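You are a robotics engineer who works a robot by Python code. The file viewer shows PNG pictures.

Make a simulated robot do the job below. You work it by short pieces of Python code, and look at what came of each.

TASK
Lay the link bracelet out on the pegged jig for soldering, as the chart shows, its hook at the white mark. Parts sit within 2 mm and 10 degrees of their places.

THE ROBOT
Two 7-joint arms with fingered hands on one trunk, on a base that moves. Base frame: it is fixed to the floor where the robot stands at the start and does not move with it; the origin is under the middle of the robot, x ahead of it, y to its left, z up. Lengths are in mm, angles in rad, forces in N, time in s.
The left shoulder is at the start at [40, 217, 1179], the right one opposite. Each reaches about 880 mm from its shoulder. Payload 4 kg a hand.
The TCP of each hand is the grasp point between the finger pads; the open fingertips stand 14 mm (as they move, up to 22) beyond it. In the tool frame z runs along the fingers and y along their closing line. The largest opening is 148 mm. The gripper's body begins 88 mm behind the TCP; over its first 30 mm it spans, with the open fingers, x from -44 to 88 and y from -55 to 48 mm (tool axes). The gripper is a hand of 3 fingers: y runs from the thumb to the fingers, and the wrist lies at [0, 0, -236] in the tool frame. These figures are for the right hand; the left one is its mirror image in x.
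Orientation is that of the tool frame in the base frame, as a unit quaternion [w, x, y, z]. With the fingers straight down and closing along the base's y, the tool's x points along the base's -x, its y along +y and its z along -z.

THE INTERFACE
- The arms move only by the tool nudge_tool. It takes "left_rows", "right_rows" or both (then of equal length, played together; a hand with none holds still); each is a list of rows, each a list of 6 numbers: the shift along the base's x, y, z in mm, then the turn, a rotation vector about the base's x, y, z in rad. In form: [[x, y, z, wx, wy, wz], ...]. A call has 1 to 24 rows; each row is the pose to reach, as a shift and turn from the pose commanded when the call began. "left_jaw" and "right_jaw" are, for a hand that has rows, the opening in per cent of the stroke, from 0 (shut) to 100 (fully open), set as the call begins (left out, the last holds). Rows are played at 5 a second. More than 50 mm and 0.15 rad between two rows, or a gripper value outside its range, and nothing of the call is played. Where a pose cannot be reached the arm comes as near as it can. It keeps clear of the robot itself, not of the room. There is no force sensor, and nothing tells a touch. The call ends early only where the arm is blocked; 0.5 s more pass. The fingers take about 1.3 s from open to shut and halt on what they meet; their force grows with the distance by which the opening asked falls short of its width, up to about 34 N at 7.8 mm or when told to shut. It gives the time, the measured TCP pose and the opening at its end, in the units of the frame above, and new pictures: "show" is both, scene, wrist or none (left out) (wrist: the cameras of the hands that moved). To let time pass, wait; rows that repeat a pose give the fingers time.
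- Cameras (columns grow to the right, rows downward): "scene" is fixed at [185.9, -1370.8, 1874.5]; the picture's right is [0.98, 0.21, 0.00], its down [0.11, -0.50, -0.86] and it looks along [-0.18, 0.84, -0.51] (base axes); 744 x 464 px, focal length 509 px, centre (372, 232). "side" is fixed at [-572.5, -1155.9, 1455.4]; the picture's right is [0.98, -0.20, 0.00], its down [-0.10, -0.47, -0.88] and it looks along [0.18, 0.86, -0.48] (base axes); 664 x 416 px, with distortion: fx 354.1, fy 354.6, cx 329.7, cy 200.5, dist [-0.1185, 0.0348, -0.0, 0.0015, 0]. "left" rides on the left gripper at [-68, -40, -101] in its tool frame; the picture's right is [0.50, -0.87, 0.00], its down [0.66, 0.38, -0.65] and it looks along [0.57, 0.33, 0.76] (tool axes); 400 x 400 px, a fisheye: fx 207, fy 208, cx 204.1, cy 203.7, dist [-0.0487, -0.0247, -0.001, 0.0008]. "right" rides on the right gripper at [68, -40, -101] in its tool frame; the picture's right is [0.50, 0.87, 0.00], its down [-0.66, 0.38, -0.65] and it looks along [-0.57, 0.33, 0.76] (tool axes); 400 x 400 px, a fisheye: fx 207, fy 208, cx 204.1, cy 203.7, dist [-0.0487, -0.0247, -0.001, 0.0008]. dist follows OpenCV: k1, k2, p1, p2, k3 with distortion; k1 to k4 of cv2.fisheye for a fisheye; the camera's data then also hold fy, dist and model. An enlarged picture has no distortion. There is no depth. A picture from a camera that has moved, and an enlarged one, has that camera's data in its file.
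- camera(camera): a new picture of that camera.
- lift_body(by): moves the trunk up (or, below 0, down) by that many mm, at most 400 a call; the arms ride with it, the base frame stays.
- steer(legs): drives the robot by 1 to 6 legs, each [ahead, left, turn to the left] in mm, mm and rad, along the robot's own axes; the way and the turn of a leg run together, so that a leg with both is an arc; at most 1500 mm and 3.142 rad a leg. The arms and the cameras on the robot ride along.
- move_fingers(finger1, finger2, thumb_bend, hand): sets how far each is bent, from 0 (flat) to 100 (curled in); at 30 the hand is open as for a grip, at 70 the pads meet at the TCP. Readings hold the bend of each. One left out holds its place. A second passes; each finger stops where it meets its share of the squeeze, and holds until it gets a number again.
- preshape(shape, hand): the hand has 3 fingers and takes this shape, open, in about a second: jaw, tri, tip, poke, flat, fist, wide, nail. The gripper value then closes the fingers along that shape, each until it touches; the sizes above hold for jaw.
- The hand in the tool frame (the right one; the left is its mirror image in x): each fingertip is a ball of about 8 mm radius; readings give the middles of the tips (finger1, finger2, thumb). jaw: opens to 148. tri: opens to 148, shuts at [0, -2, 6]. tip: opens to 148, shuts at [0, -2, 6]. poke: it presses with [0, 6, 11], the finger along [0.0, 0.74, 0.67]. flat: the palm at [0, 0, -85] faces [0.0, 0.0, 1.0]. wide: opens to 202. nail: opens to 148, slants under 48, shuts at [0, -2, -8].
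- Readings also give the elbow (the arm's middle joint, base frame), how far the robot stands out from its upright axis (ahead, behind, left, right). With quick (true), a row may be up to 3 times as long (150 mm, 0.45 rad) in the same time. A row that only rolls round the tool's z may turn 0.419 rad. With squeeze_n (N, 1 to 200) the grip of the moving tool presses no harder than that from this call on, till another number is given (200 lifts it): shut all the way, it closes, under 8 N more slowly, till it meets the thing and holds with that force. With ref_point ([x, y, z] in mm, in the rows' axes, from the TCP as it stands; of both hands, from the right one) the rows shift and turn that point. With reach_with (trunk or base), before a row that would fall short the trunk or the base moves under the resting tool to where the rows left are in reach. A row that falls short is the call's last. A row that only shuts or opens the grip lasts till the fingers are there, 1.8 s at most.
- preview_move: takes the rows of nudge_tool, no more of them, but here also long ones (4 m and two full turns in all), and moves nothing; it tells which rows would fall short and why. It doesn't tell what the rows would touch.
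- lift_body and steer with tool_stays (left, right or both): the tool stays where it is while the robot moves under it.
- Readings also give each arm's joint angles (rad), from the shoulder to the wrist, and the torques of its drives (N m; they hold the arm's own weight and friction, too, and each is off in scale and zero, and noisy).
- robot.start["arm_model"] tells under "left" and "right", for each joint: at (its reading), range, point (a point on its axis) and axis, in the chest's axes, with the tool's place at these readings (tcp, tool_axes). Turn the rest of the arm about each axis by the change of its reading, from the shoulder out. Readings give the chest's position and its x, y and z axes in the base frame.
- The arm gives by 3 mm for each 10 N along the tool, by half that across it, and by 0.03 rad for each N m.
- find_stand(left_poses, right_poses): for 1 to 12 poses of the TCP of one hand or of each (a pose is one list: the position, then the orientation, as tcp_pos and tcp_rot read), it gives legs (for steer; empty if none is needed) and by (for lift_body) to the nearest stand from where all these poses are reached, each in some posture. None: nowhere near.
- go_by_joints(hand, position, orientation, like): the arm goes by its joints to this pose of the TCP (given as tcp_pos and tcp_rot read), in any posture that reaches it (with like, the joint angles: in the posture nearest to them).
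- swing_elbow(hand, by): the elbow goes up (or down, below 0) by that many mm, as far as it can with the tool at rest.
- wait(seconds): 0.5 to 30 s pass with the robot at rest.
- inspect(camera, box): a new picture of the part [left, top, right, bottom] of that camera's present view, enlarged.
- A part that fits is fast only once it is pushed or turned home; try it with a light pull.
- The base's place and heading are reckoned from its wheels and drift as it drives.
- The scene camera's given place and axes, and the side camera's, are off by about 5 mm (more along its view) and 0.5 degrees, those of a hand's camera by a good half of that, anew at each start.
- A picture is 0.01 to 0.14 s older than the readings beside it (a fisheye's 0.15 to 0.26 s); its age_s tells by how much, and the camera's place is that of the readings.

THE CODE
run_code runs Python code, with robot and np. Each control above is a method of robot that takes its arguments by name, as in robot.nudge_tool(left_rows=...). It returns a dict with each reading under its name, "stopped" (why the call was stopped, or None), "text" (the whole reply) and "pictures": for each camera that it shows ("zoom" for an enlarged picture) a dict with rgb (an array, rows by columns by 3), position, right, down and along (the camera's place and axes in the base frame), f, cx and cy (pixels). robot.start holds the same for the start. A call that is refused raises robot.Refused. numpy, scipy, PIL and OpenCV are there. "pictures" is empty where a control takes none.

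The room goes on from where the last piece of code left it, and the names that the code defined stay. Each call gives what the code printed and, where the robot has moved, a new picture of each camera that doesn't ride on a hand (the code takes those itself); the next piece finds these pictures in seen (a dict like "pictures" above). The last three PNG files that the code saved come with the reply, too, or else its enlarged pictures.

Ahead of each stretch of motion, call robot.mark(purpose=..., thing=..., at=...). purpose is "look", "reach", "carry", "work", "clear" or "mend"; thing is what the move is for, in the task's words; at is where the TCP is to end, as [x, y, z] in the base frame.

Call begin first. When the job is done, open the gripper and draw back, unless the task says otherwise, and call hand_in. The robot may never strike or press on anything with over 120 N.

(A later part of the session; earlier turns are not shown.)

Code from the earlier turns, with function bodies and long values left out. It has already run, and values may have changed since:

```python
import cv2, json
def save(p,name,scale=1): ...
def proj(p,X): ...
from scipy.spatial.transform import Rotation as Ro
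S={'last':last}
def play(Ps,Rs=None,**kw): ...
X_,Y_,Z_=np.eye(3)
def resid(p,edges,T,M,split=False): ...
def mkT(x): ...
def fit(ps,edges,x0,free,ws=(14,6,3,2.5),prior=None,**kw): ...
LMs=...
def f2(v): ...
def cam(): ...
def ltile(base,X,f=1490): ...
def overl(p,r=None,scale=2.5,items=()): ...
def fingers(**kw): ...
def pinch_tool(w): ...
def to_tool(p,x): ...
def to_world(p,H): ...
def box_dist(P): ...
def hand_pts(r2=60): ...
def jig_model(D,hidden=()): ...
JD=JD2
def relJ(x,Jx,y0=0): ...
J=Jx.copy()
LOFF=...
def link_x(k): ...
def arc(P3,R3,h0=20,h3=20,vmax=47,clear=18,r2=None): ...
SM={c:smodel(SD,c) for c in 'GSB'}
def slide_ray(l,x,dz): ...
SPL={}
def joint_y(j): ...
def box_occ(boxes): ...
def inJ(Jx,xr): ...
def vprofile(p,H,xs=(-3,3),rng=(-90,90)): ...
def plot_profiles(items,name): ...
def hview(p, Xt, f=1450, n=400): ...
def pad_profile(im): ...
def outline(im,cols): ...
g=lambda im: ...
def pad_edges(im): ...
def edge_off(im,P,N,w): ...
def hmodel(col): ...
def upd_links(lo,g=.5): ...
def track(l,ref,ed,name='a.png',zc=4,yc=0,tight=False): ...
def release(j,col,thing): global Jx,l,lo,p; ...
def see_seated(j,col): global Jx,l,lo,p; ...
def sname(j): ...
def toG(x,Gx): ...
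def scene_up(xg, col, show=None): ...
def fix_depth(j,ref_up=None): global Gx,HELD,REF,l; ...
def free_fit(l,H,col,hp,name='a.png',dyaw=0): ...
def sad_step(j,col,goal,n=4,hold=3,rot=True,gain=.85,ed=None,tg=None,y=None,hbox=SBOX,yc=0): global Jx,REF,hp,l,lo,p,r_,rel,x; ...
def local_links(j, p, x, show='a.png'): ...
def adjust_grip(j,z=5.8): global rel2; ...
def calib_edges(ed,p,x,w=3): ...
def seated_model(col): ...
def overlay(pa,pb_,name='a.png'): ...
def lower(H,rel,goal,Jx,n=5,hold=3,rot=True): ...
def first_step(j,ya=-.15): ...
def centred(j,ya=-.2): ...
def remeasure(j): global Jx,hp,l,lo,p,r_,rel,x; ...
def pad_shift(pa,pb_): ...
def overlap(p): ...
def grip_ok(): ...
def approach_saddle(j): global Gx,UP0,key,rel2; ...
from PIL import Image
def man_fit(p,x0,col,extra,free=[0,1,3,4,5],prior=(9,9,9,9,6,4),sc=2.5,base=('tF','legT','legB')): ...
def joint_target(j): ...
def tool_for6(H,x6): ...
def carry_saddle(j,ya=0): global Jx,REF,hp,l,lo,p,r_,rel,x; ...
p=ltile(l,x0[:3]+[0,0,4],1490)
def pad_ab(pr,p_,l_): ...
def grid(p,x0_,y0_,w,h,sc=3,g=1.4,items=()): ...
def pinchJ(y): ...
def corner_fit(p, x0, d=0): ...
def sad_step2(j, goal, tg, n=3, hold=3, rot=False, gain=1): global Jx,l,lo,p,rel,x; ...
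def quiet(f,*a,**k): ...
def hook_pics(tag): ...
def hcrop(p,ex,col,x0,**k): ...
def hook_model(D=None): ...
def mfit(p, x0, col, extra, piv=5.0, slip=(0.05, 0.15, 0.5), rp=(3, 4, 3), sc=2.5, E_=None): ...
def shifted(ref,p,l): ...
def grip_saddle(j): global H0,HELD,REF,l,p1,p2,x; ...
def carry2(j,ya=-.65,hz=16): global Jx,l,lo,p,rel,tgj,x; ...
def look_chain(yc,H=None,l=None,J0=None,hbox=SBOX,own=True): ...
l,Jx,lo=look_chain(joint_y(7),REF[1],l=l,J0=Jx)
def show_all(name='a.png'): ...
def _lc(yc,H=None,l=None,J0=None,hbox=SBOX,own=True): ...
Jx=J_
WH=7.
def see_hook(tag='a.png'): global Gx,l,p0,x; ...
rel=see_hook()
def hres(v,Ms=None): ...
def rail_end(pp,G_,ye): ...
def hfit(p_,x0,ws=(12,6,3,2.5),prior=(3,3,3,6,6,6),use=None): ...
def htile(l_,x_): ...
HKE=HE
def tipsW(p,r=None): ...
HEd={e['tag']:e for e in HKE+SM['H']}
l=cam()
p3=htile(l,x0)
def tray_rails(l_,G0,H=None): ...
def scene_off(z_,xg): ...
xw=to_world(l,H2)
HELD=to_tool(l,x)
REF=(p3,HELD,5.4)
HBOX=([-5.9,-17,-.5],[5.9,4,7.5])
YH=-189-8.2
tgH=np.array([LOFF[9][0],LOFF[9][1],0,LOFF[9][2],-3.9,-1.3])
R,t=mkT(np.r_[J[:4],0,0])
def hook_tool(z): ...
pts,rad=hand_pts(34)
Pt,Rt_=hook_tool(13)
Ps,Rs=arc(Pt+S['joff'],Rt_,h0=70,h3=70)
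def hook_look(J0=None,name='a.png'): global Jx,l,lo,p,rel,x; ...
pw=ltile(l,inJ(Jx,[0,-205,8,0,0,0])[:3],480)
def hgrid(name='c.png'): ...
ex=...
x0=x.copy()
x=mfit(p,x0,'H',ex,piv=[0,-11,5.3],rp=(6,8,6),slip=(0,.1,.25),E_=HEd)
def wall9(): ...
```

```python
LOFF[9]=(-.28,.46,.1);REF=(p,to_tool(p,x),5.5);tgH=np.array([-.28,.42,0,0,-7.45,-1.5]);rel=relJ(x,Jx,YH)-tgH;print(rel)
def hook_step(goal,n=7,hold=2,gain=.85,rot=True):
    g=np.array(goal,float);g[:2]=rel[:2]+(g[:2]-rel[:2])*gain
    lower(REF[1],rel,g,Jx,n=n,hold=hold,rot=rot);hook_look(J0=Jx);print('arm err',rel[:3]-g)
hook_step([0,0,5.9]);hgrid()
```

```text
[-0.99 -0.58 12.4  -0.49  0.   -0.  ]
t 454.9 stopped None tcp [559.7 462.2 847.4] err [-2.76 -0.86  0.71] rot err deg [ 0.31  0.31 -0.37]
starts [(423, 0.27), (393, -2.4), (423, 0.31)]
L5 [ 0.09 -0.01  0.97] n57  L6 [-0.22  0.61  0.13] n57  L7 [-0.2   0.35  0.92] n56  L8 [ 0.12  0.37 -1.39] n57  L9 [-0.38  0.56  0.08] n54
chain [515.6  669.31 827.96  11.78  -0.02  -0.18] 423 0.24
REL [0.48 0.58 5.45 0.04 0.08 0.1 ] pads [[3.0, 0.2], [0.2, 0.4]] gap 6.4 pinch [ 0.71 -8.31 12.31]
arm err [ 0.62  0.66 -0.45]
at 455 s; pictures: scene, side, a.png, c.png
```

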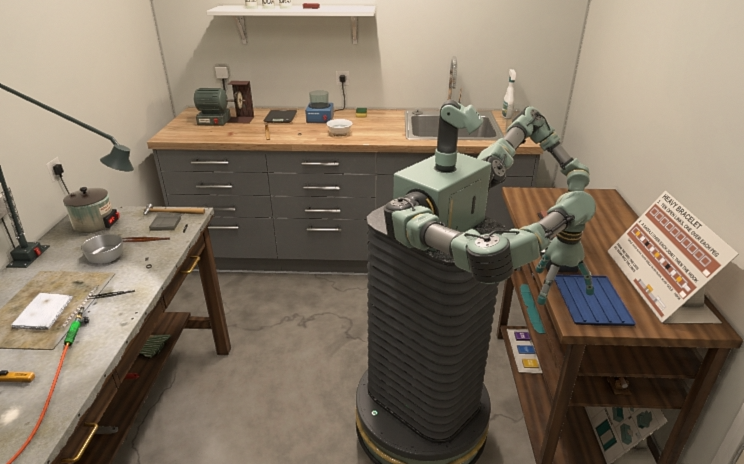

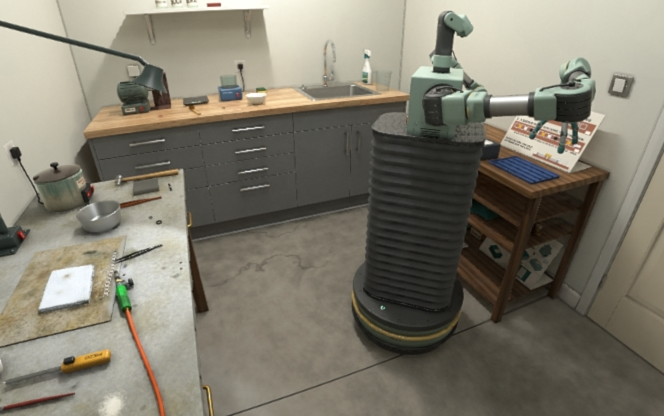

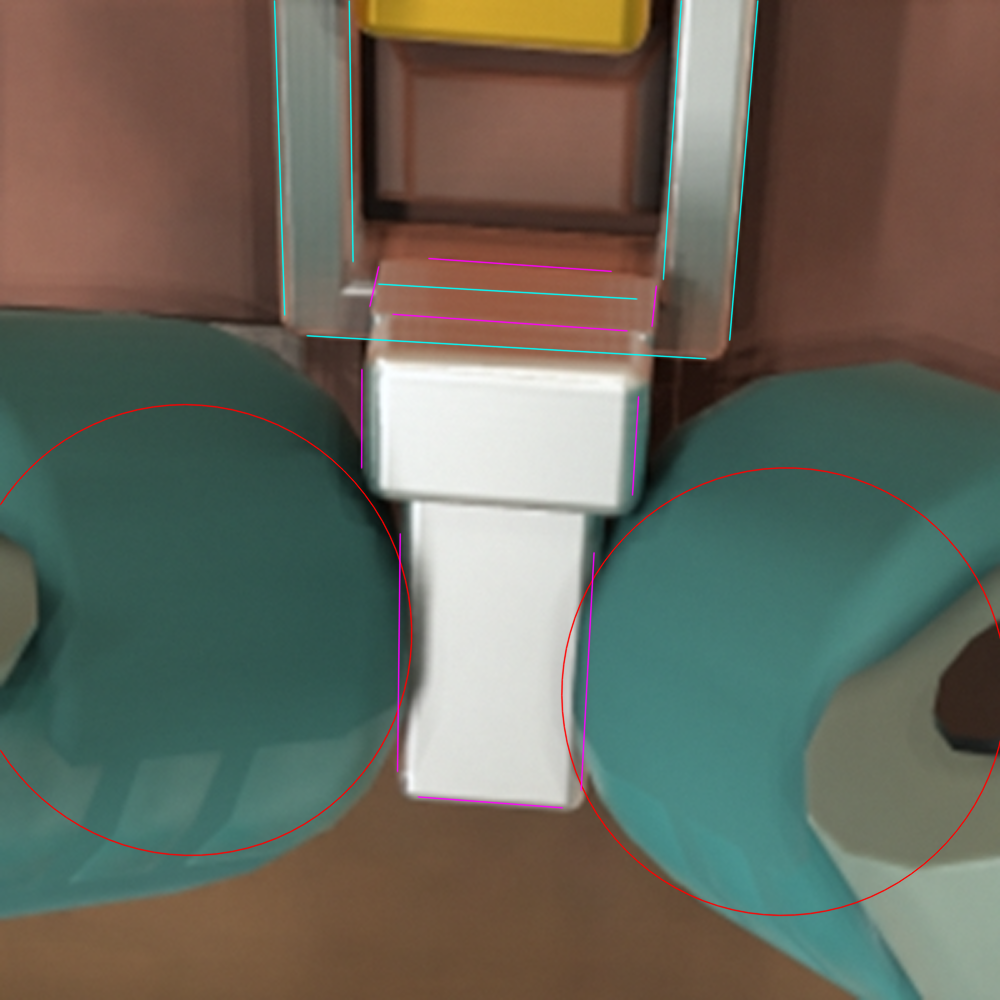

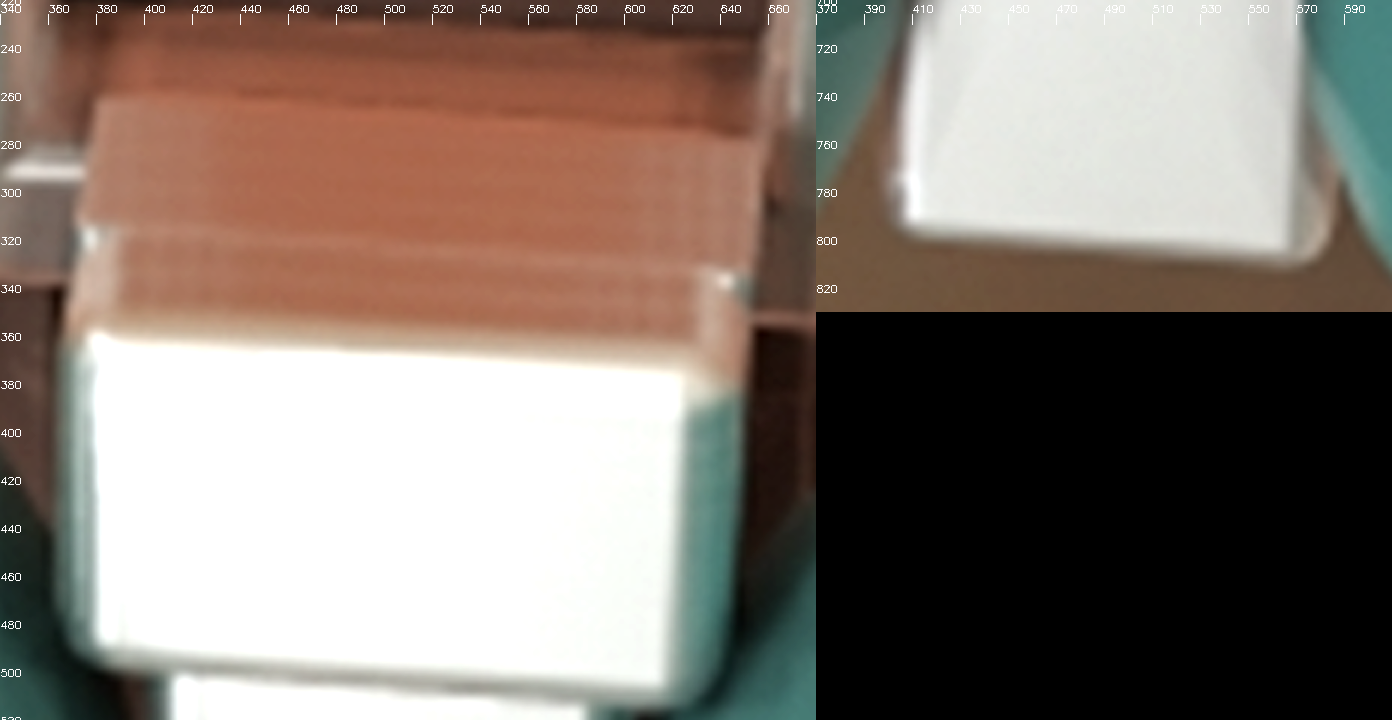

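```python
tgH[:2]=[-.33,.47];rel=relJ(x,Jx,YH)-tgH
g=np.array([0,0,2.9]);g[:2]=rel[:2]*(1-.65);Rj=mkT(Jx)[0];dv=g-rel[:3];P=S['P'].copy()
play([P+Rj@(dv*[a,a,b]) for a,b in((.5,.05),(1,.2),(1,.45),(1,.7),(1,.9),(1,1),(1,1),(1,1))])
hook_look(J0=Jx);print('arm err',rel[:3]-g);hgrid();save({'rgb':overl(p)},'b.png')
```

```text
t 456.6 stopped None tcp [560.8 461.7 845.2] err [-1.4  -0.95  1.06] rot err deg [ 0.31  0.31 -0.37]
starts [(411, 0.01), (415, -0.05), (411, 0.21)]
L5 [ 0.1  -0.07  1.08] n57  L6 [-0.21  0.43  0.33] n55  L7 [-0.12  0.31  1.04] n57  L8 [ 0.09  0.66 -1.3 ] n57  L9 [-0.36  0.5   0.06] n46
chain [515.54 669.25 829.32  11.71  -0.09  -0.12] 415 0.23
REL [-0.02 -0.11  2.51  0.09  0.11  0.2 ] pads [[2.7, 0.3], [0.4, 0.7]] gap 6.4 pinch [ 0.18 -8.94  9.38]
arm err [-0.2  -0.29 -0.39]
at 457 s; pictures: scene, side, a.png, c.png, b.png
```

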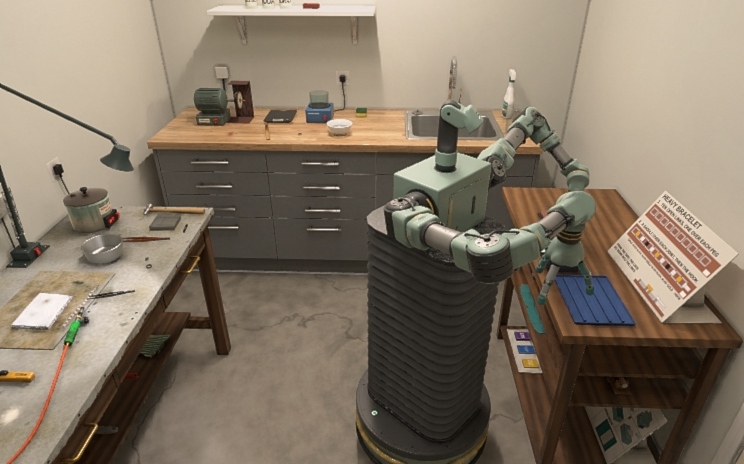

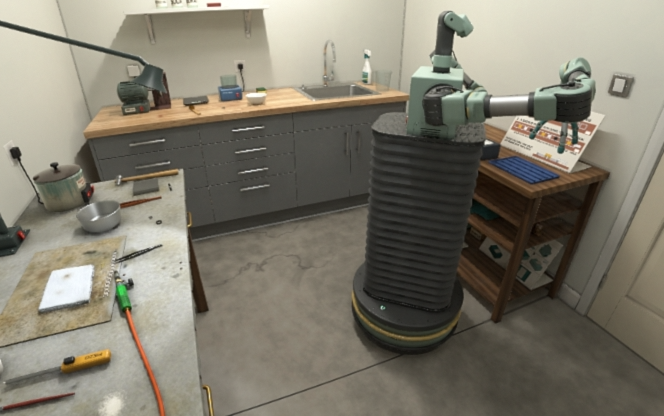

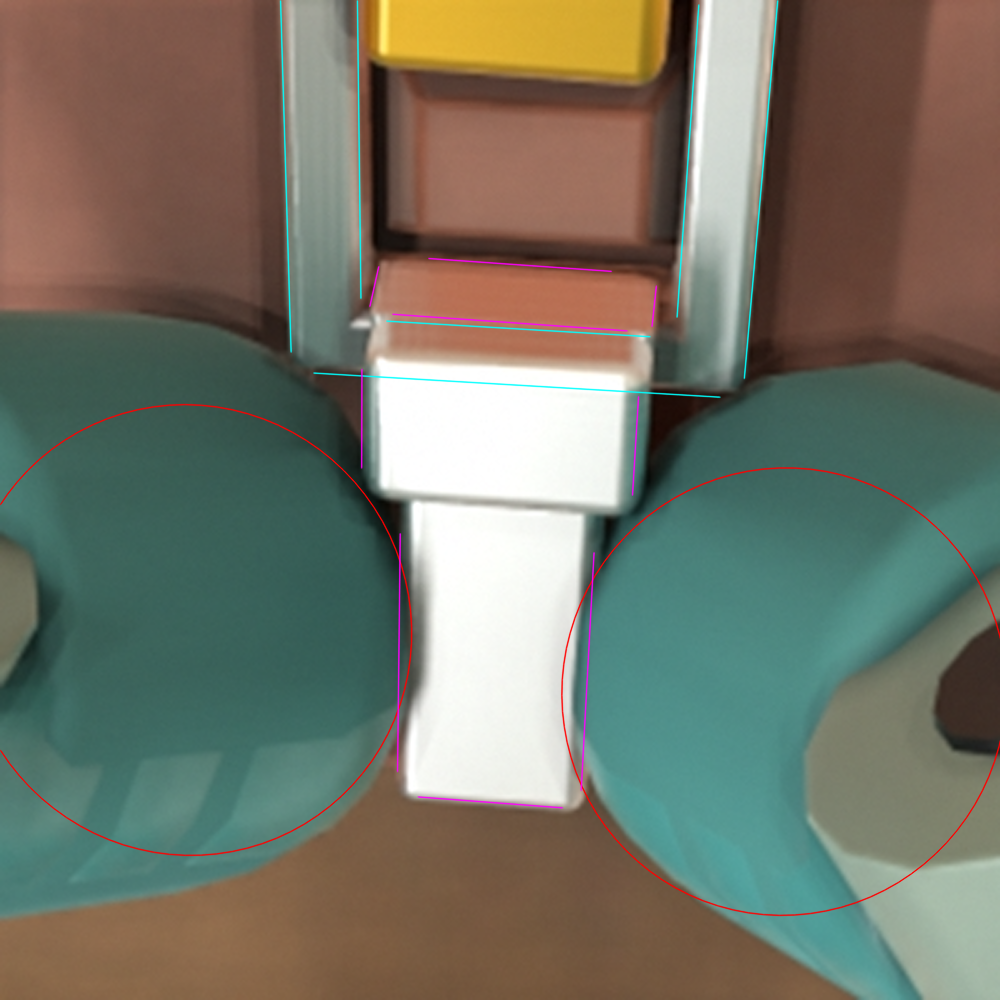

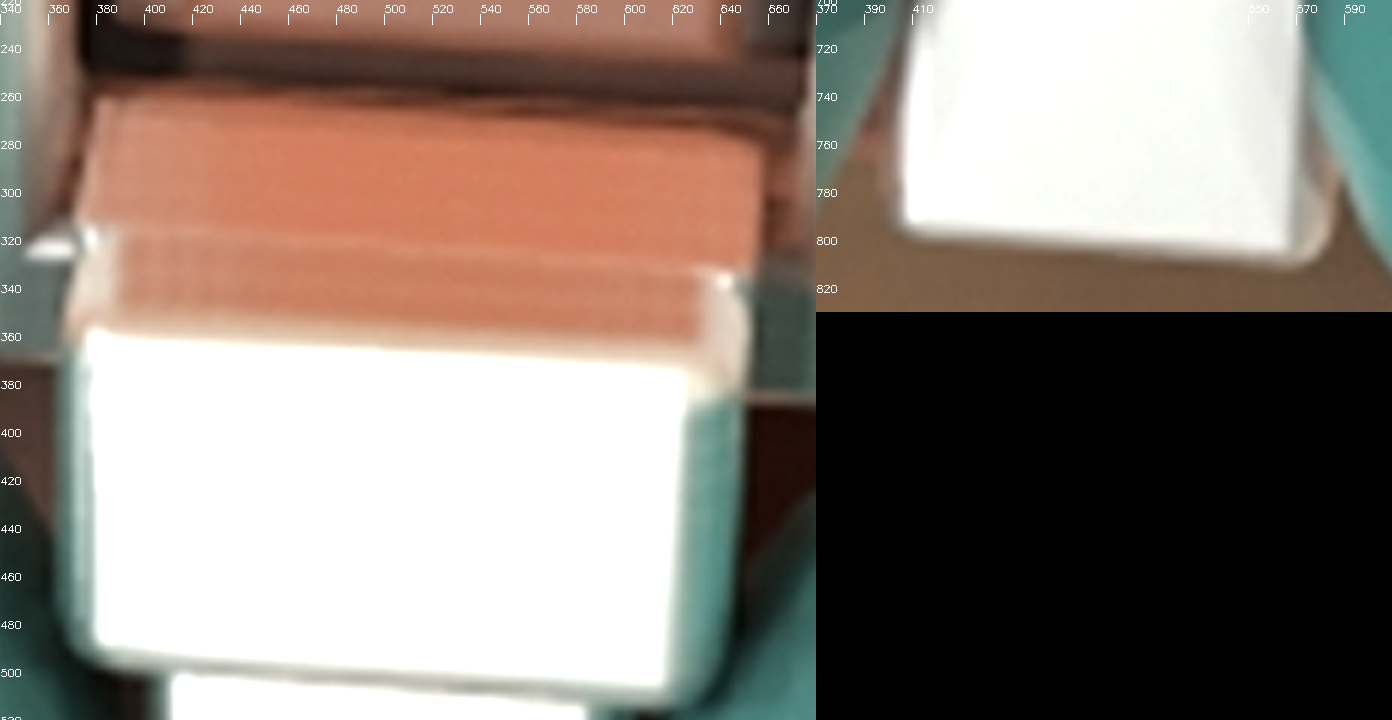

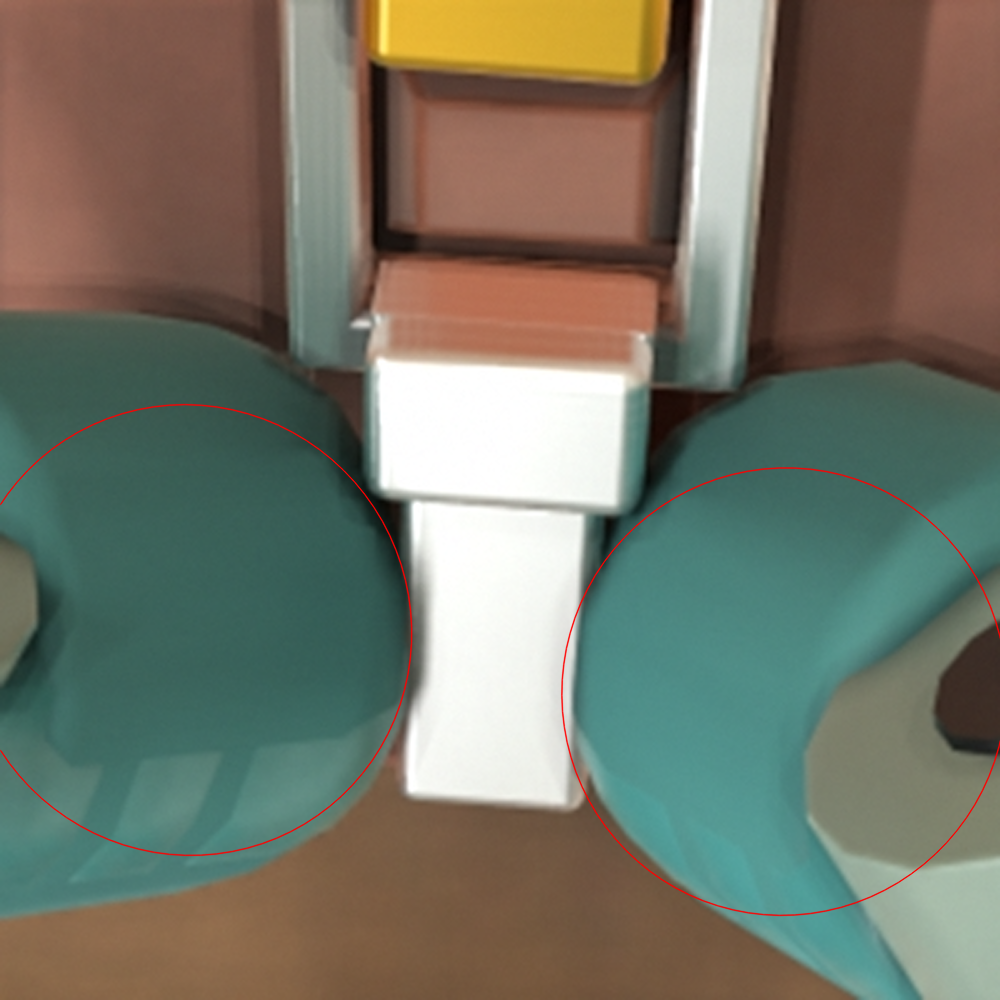

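```python
robot.mark(purpose='clear',thing='hook',at=[float(v) for v in l['tcp']+[0,0,15]])
fingers(finger1=65.,thumb_bend=65.)
l,Jx,lo=look_chain(YH,None,J0=Jx);xs0=inJ(Jx,[-.33,YH+.47,.3,0,0,0]);p=htile(l,xs0)
xs=hfit(p,xs0);print(relJ(xs,Jx,YH))
save({'rgb':overl(p,items=[(HKE+[HEd['tF']],mkT(xs0),(255,0,255))])},'a.png');save({'rgb':overl(p)},'b.png')
```

```text
t 458.0 None bend [65.0, 56.0, 66.0] tips [[-14.9, 8.4, 7.5], [0.5, -14.4, 4.9]] dist 27.64
starts [(422, 0.22), (377, -2.51), (419, 0.24)]
L5 [ 0.09 -0.06  1.05] n57  L6 [-0.17  0.54  0.14] n56  L7 [-0.18  0.33  0.93] n56  L8 [ 0.11  0.38 -1.25] n57  L9 [-0.33  0.49  0.06] n58
chain [515.28 669.42 828.92  11.69  -0.1   -0.15] 422 0.23
hook fit [-0.01 -0.02  0.  ] [-0.05  1.13  0.17] 51 0.09 {'tL': (-0.1, 5), 'legT': (-0.1, 11), 'legVL': (0.0, 6), 'sL': (-0.0, 14), 'sF': (0.0, 10)}
[-0.34  0.45  0.3  -0.05  1.13  0.17]
at 458 s; pictures: scene, side, a.png, b.png
```

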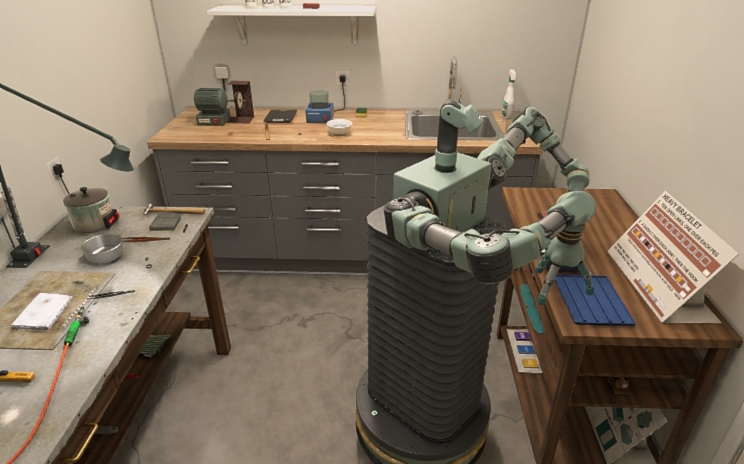

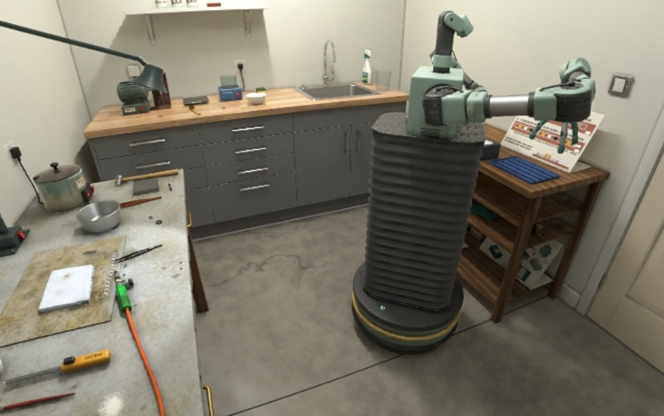

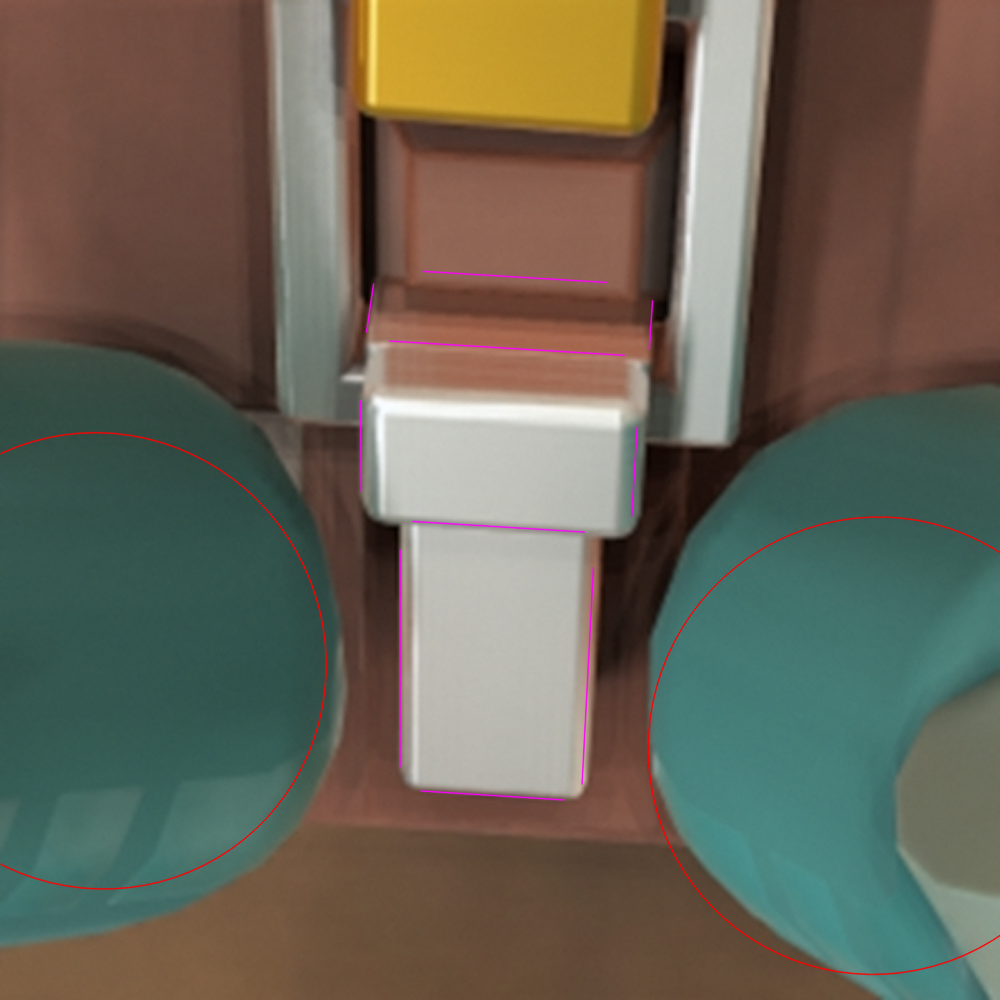

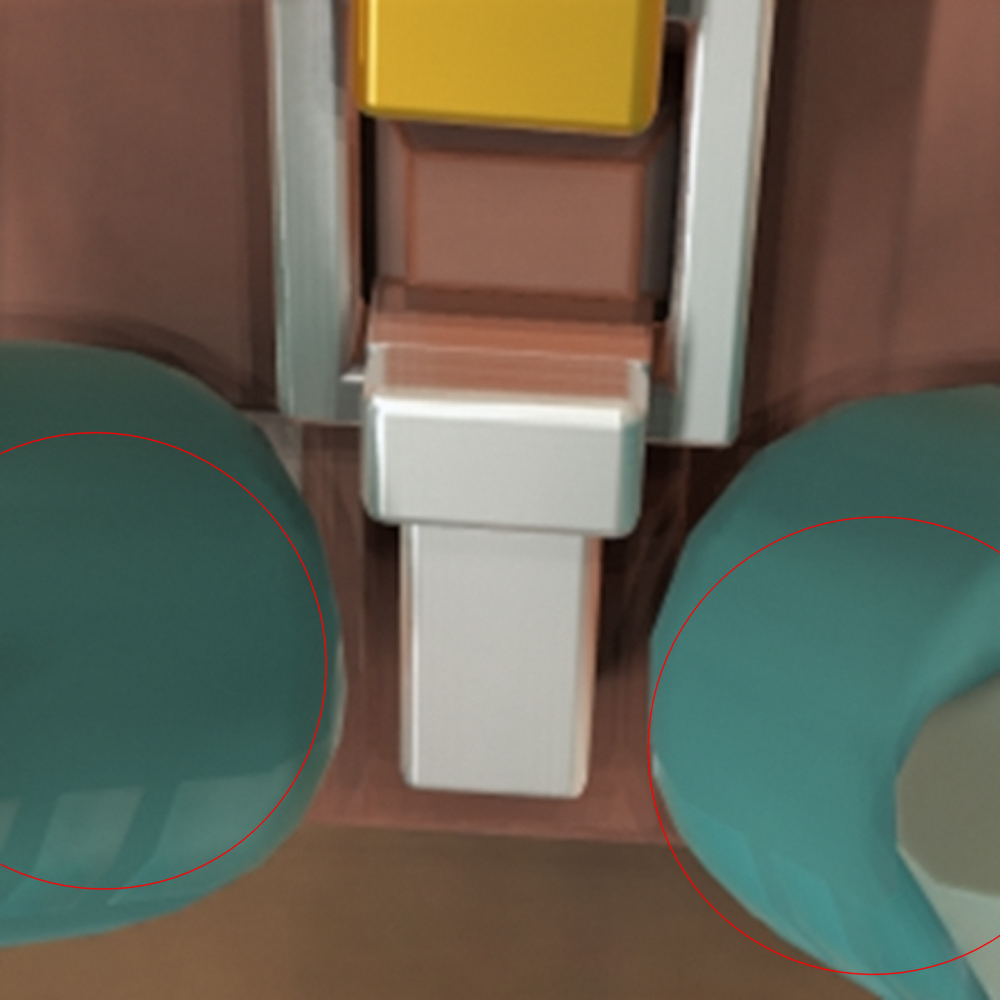

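```python
P=S['P'].copy();ey=mkT(J)[0][:,1];Pend=P+Z_*150+ey*100
robot.mark(purpose='clear',thing='bracelet on the jig',at=[float(v) for v in Pend])
A=[P+Z_*z_+ey*y_ for z_,y_ in((3,0),(11,0),(25,4),(44,18),(60,38))]
play(A)
B=[P+Z_*z_+ey*y_ for z_,y_ in((74,50),(95,67),(118,82),(137,93),(147,99),(150,100),(150,100))]
r=play(B,left_jaw=100);print(r['left_finger_gap'],r['left_shape'])
l=cam();R,t=mkT(J)
ims=[ltile(l,t+R@np.array([0,y_,4]),1250) for y_ in(-20,-80,-140,-190)]
Image.fromarray(np.hstack([cv2.resize(q['rgb'][:,110:290],None,fx=2.2,fy=2.2,interpolation=cv2.INTER_CUBIC) for q in ims])).save('a.png')
pw=ltile(l,t+R@np.array([0,-85,4]),330);Image.fromarray(cv2.resize(pw['rgb'],None,fx=2.5,fy=2.5,interpolation=cv2.INTER_CUBIC)).save('b.png')
```

```text
t 459.5 stopped None tcp [552.6 497.4 905.1] err [-1.89 -2.46  0.96] rot err deg [ 0.2   0.36 -0.27]
t 461.0 stopped None tcp [541.6 559.1 995.2] err [-0.3  -1.47  1.06] rot err deg [ 0.31  0.31 -0.37]
147.2 jaw
at 461 s; pictures: scene, side, a.png, b.png
```

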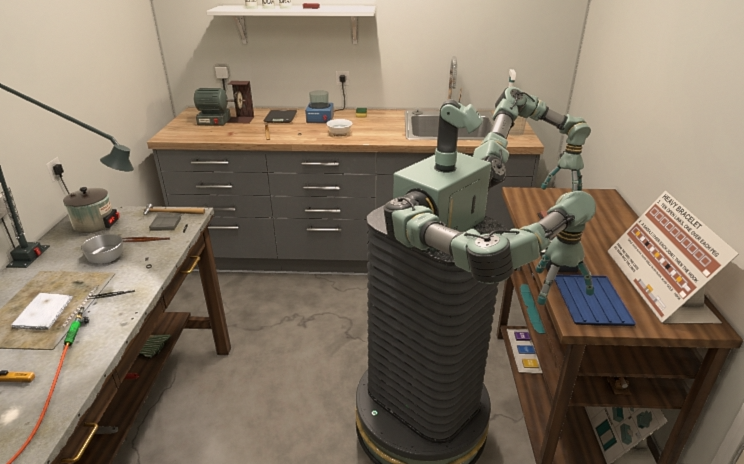

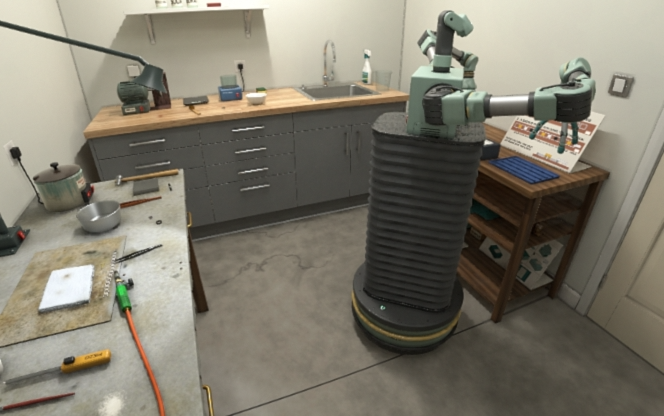

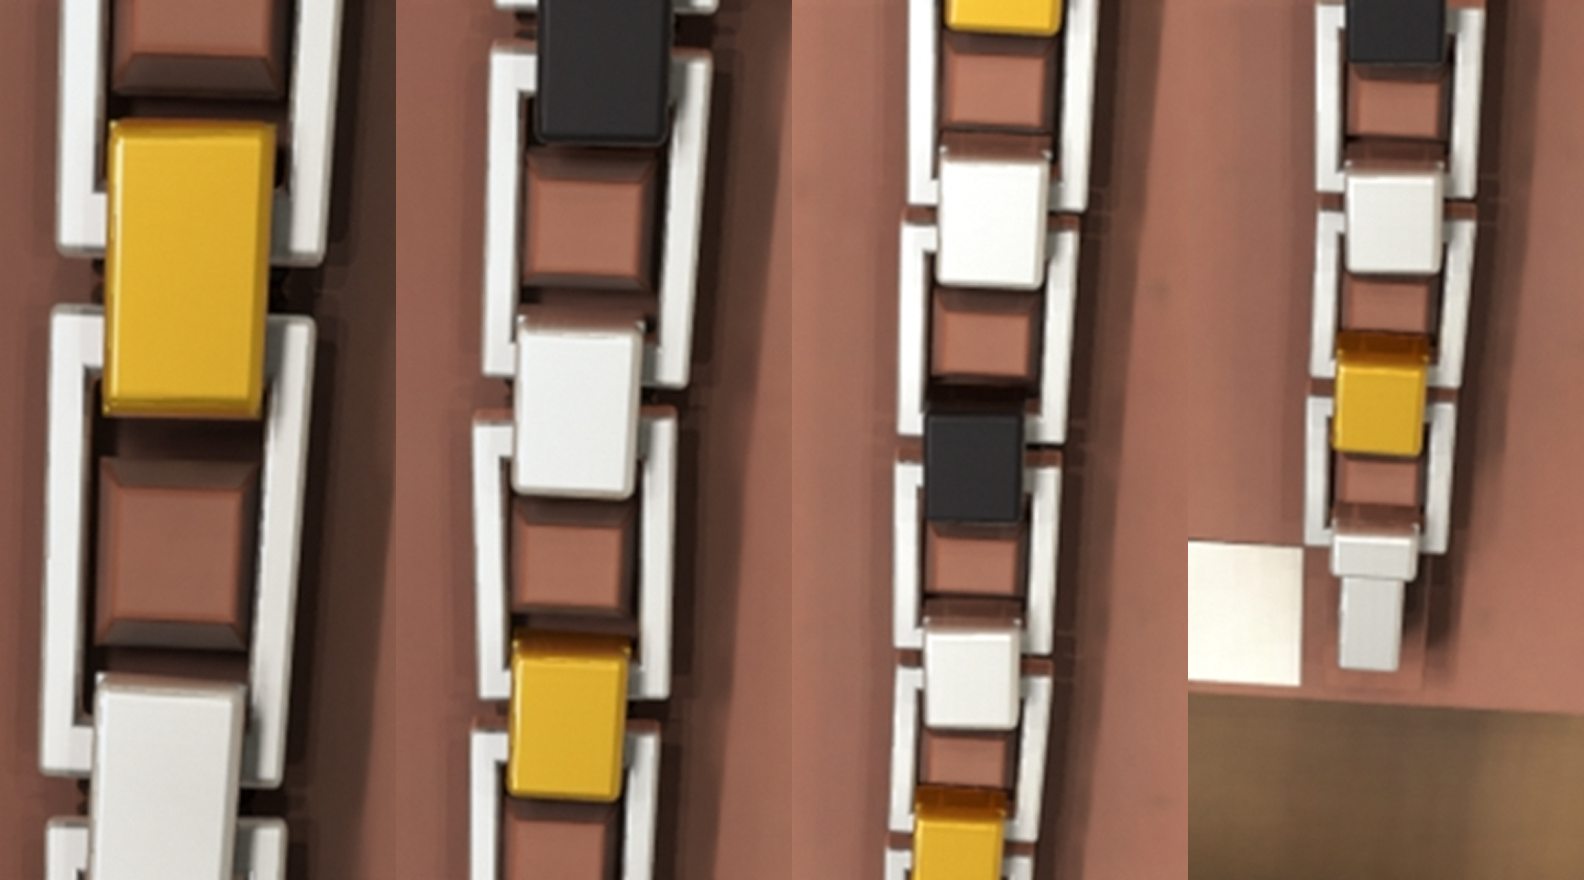

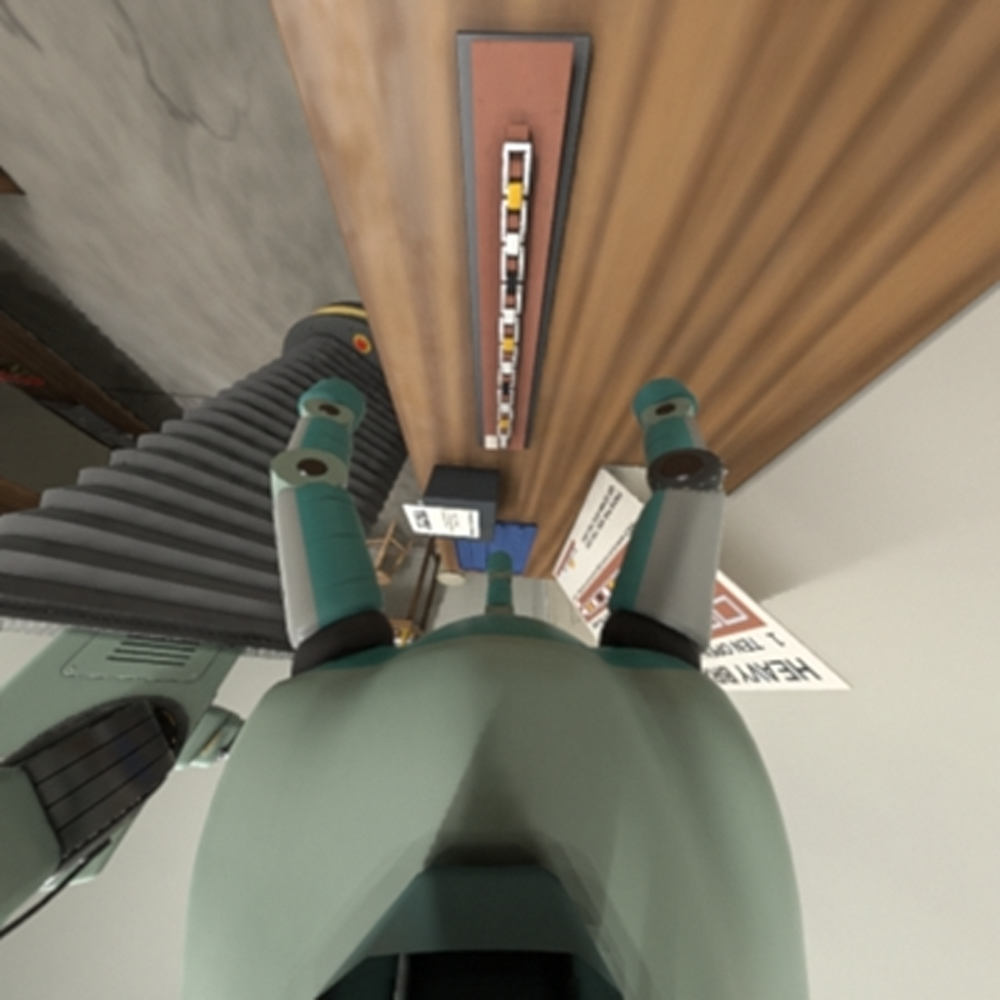

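```python
S['ymax']=130
l,Jf,lo=look_chain(-100,None,J0=J)
S['ymax']=60
for yc in(-40,-160):
    _,J2,lo2=quiet(look_chain,yc,None,l=l,J0=Jf);lo.update(lo2)
print({k:np.round(v[0],2).tolist() for k,v in sorted(lo.items())})
for j in range(9):
    x0=inJ(Jf,[0,joint_y(j),.3,0,0,0]);q=ltile(l,x0[:3]+[0,0,5],1490);e_=[e for e in SM[SPL[j]] if e['tag'] in('tF','tL','tR','tN')];e_=[dict(e,mode='any') if e['tag']=='tN' else e for e in e_]
    xs,inf=fit(q,e_,x0,[0,1,3],ws=(6,3,2.5),thr=3,prior=[2,2,1,9,1,1]);print(j,SPL[j],np.round(relJ(xs,Jf,joint_y(j))[[0,1,3]],2),inf['n'],round(inf['med'],2))
x0=inJ(Jf,[0,YH,.3,0,0,0]);q=htile(l,x0);xs,inf=fit(q,SM['H'],x0,[0,1,3],ws=(6,3,2.5),thr=3);print('hook',np.round(relJ(xs,Jf,YH)[[0,1,3]],2),inf['n'],round(inf['med'],2))
z=robot.inspect(camera='scene',box=[590,180,744,330])['pictures']['zoom'];Image.fromarray(cv2.resize(z['rgb'],None,fx=2,fy=2,interpolation=cv2.INTER_CUBIC)).save('a.png')
# top view of the jig, rectified
R,t=mkT(Jf);u,v=np.meshgrid(np.arange(25,-235,-.17),np.arange(-32,32,.17));X=t+u[...,None]*R[:,1]+v[...,None]*R[:,0]+R[:,2]*5;out=np.zeros(u.shape+(3,),np.uint8)
for y_ in(5,-25,-55,-90,-130,-170,-210):
    q=ltile(l,t+R@np.array([0,y_,4]),900);uv=proj(q,X.reshape(-1,3)).reshape(u.shape+(2,)).astype(np.float32);m=(uv>2).all(-1)&(uv<397).all(-1)&(u<y_+22)
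    w=cv2.remap(np.ascontiguousarray(q['rgb']),uv[...,0],uv[...,1],cv2.INTER_CUBIC);out[m]=w[m]
Image.fromarray(out[::-1].copy()).save('b.png')
```

```text
starts [(1115, -0.99), (1120, -1.0), (1079, -0.81)]
L0 [-0.16 -0.42  0.02] n88  L1 [-0.51 -0.13 -0.34] n57  L2 [0.26 0.17 1.25] n58  L3 [ 0.25  0.16 -0.47] n56  L4 [0.15 0.04 3.62] n69  L5 [ 0.06 -0.02  0.89] n57  L6 [-0.28  0.38  0.18] n57  L7 [-0.13  0.25  1.28] n67  L8 [ 0.03  0.38 -1.55] n57
chain [515.92 669.49 829.9   11.82   0.36   0.27] 1120 0.21
{0: [-0.21, -0.4, 0.04], 1: [-0.48, -0.18, -0.52], 2: [0.2, 0.37, 1.0], 3: [0.24, 0.18, -0.46], 4: [0.21, -0.2, 3.73], 5: [0.13, -0.14, 0.94], 6: [-0.09, 0.58, 0.52], 7: [-0.11, 0.39, 1.2], 8: [0.16, 0.32, -1.32], 9: [-0.35, 0.09, 0.3]}
0 G [-0.25  0.19  0.78] 35 0.16
1 S [-0.25  0.02 -1.38] 45 0.36
2 B [0.5  0.17 0.34] 45 0.57
3 S [-0.37 -0.05  0.2 ] 45 0.35
4 G [ 0.13 -0.12 -0.64] 45 0.22
5 S [-0.15  0.77  0.32] 45 0.27
6 B [-0.65  0.22  2.41] 34 0.11
7 S [ 0.15 -0.09  1.92] 34 0.28
8 G [-0.26 -0.07  0.24] 45 0.39
hook [-0.38  0.1   0.23] 69 0.48
at 461 s; pictures: a.png, b.png
```

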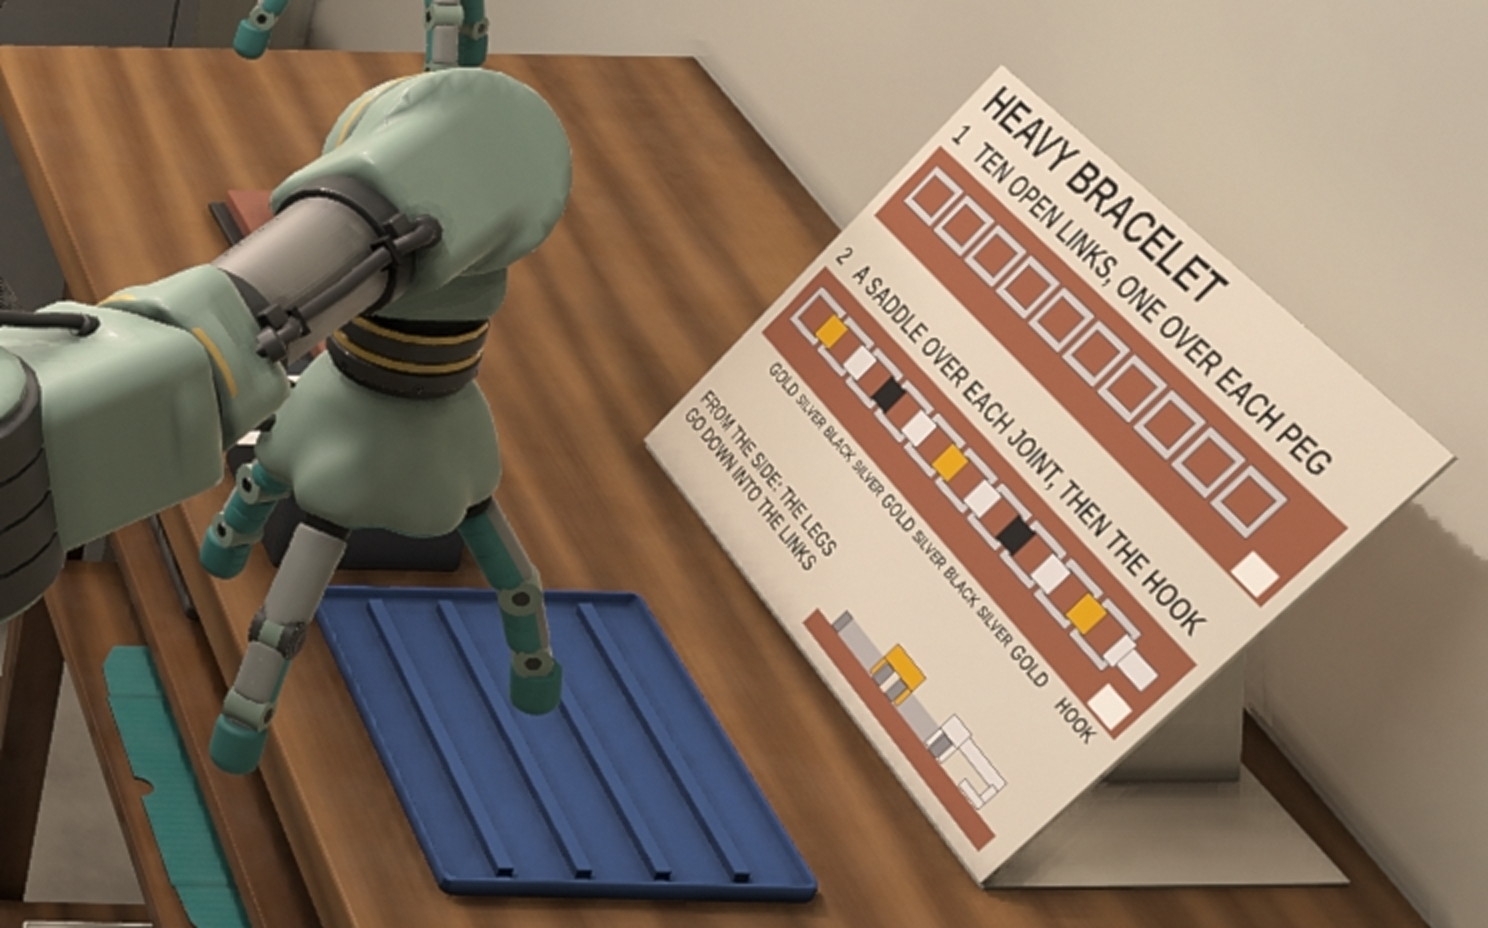

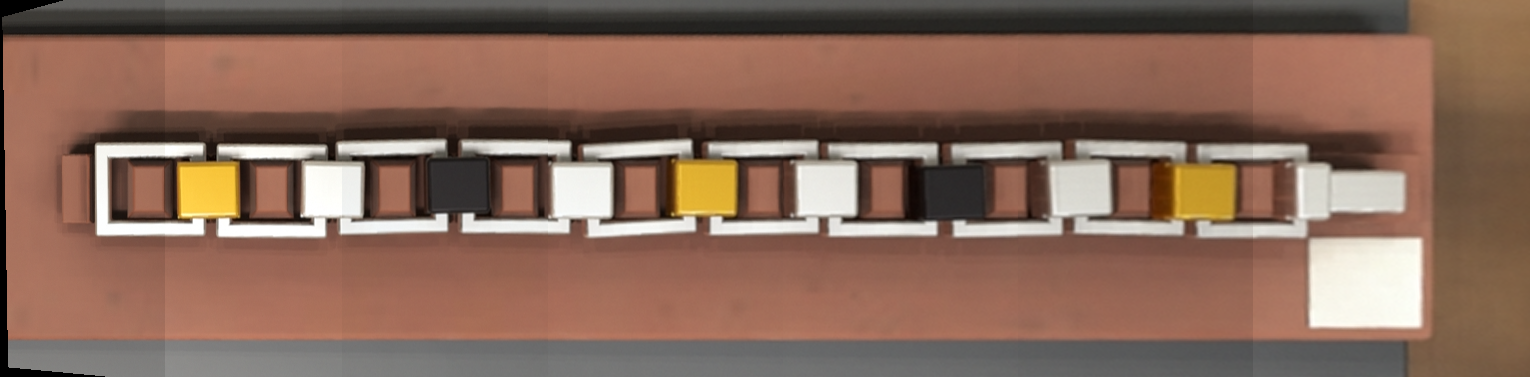

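Request:
hand_in()

```text
Handed in.
```

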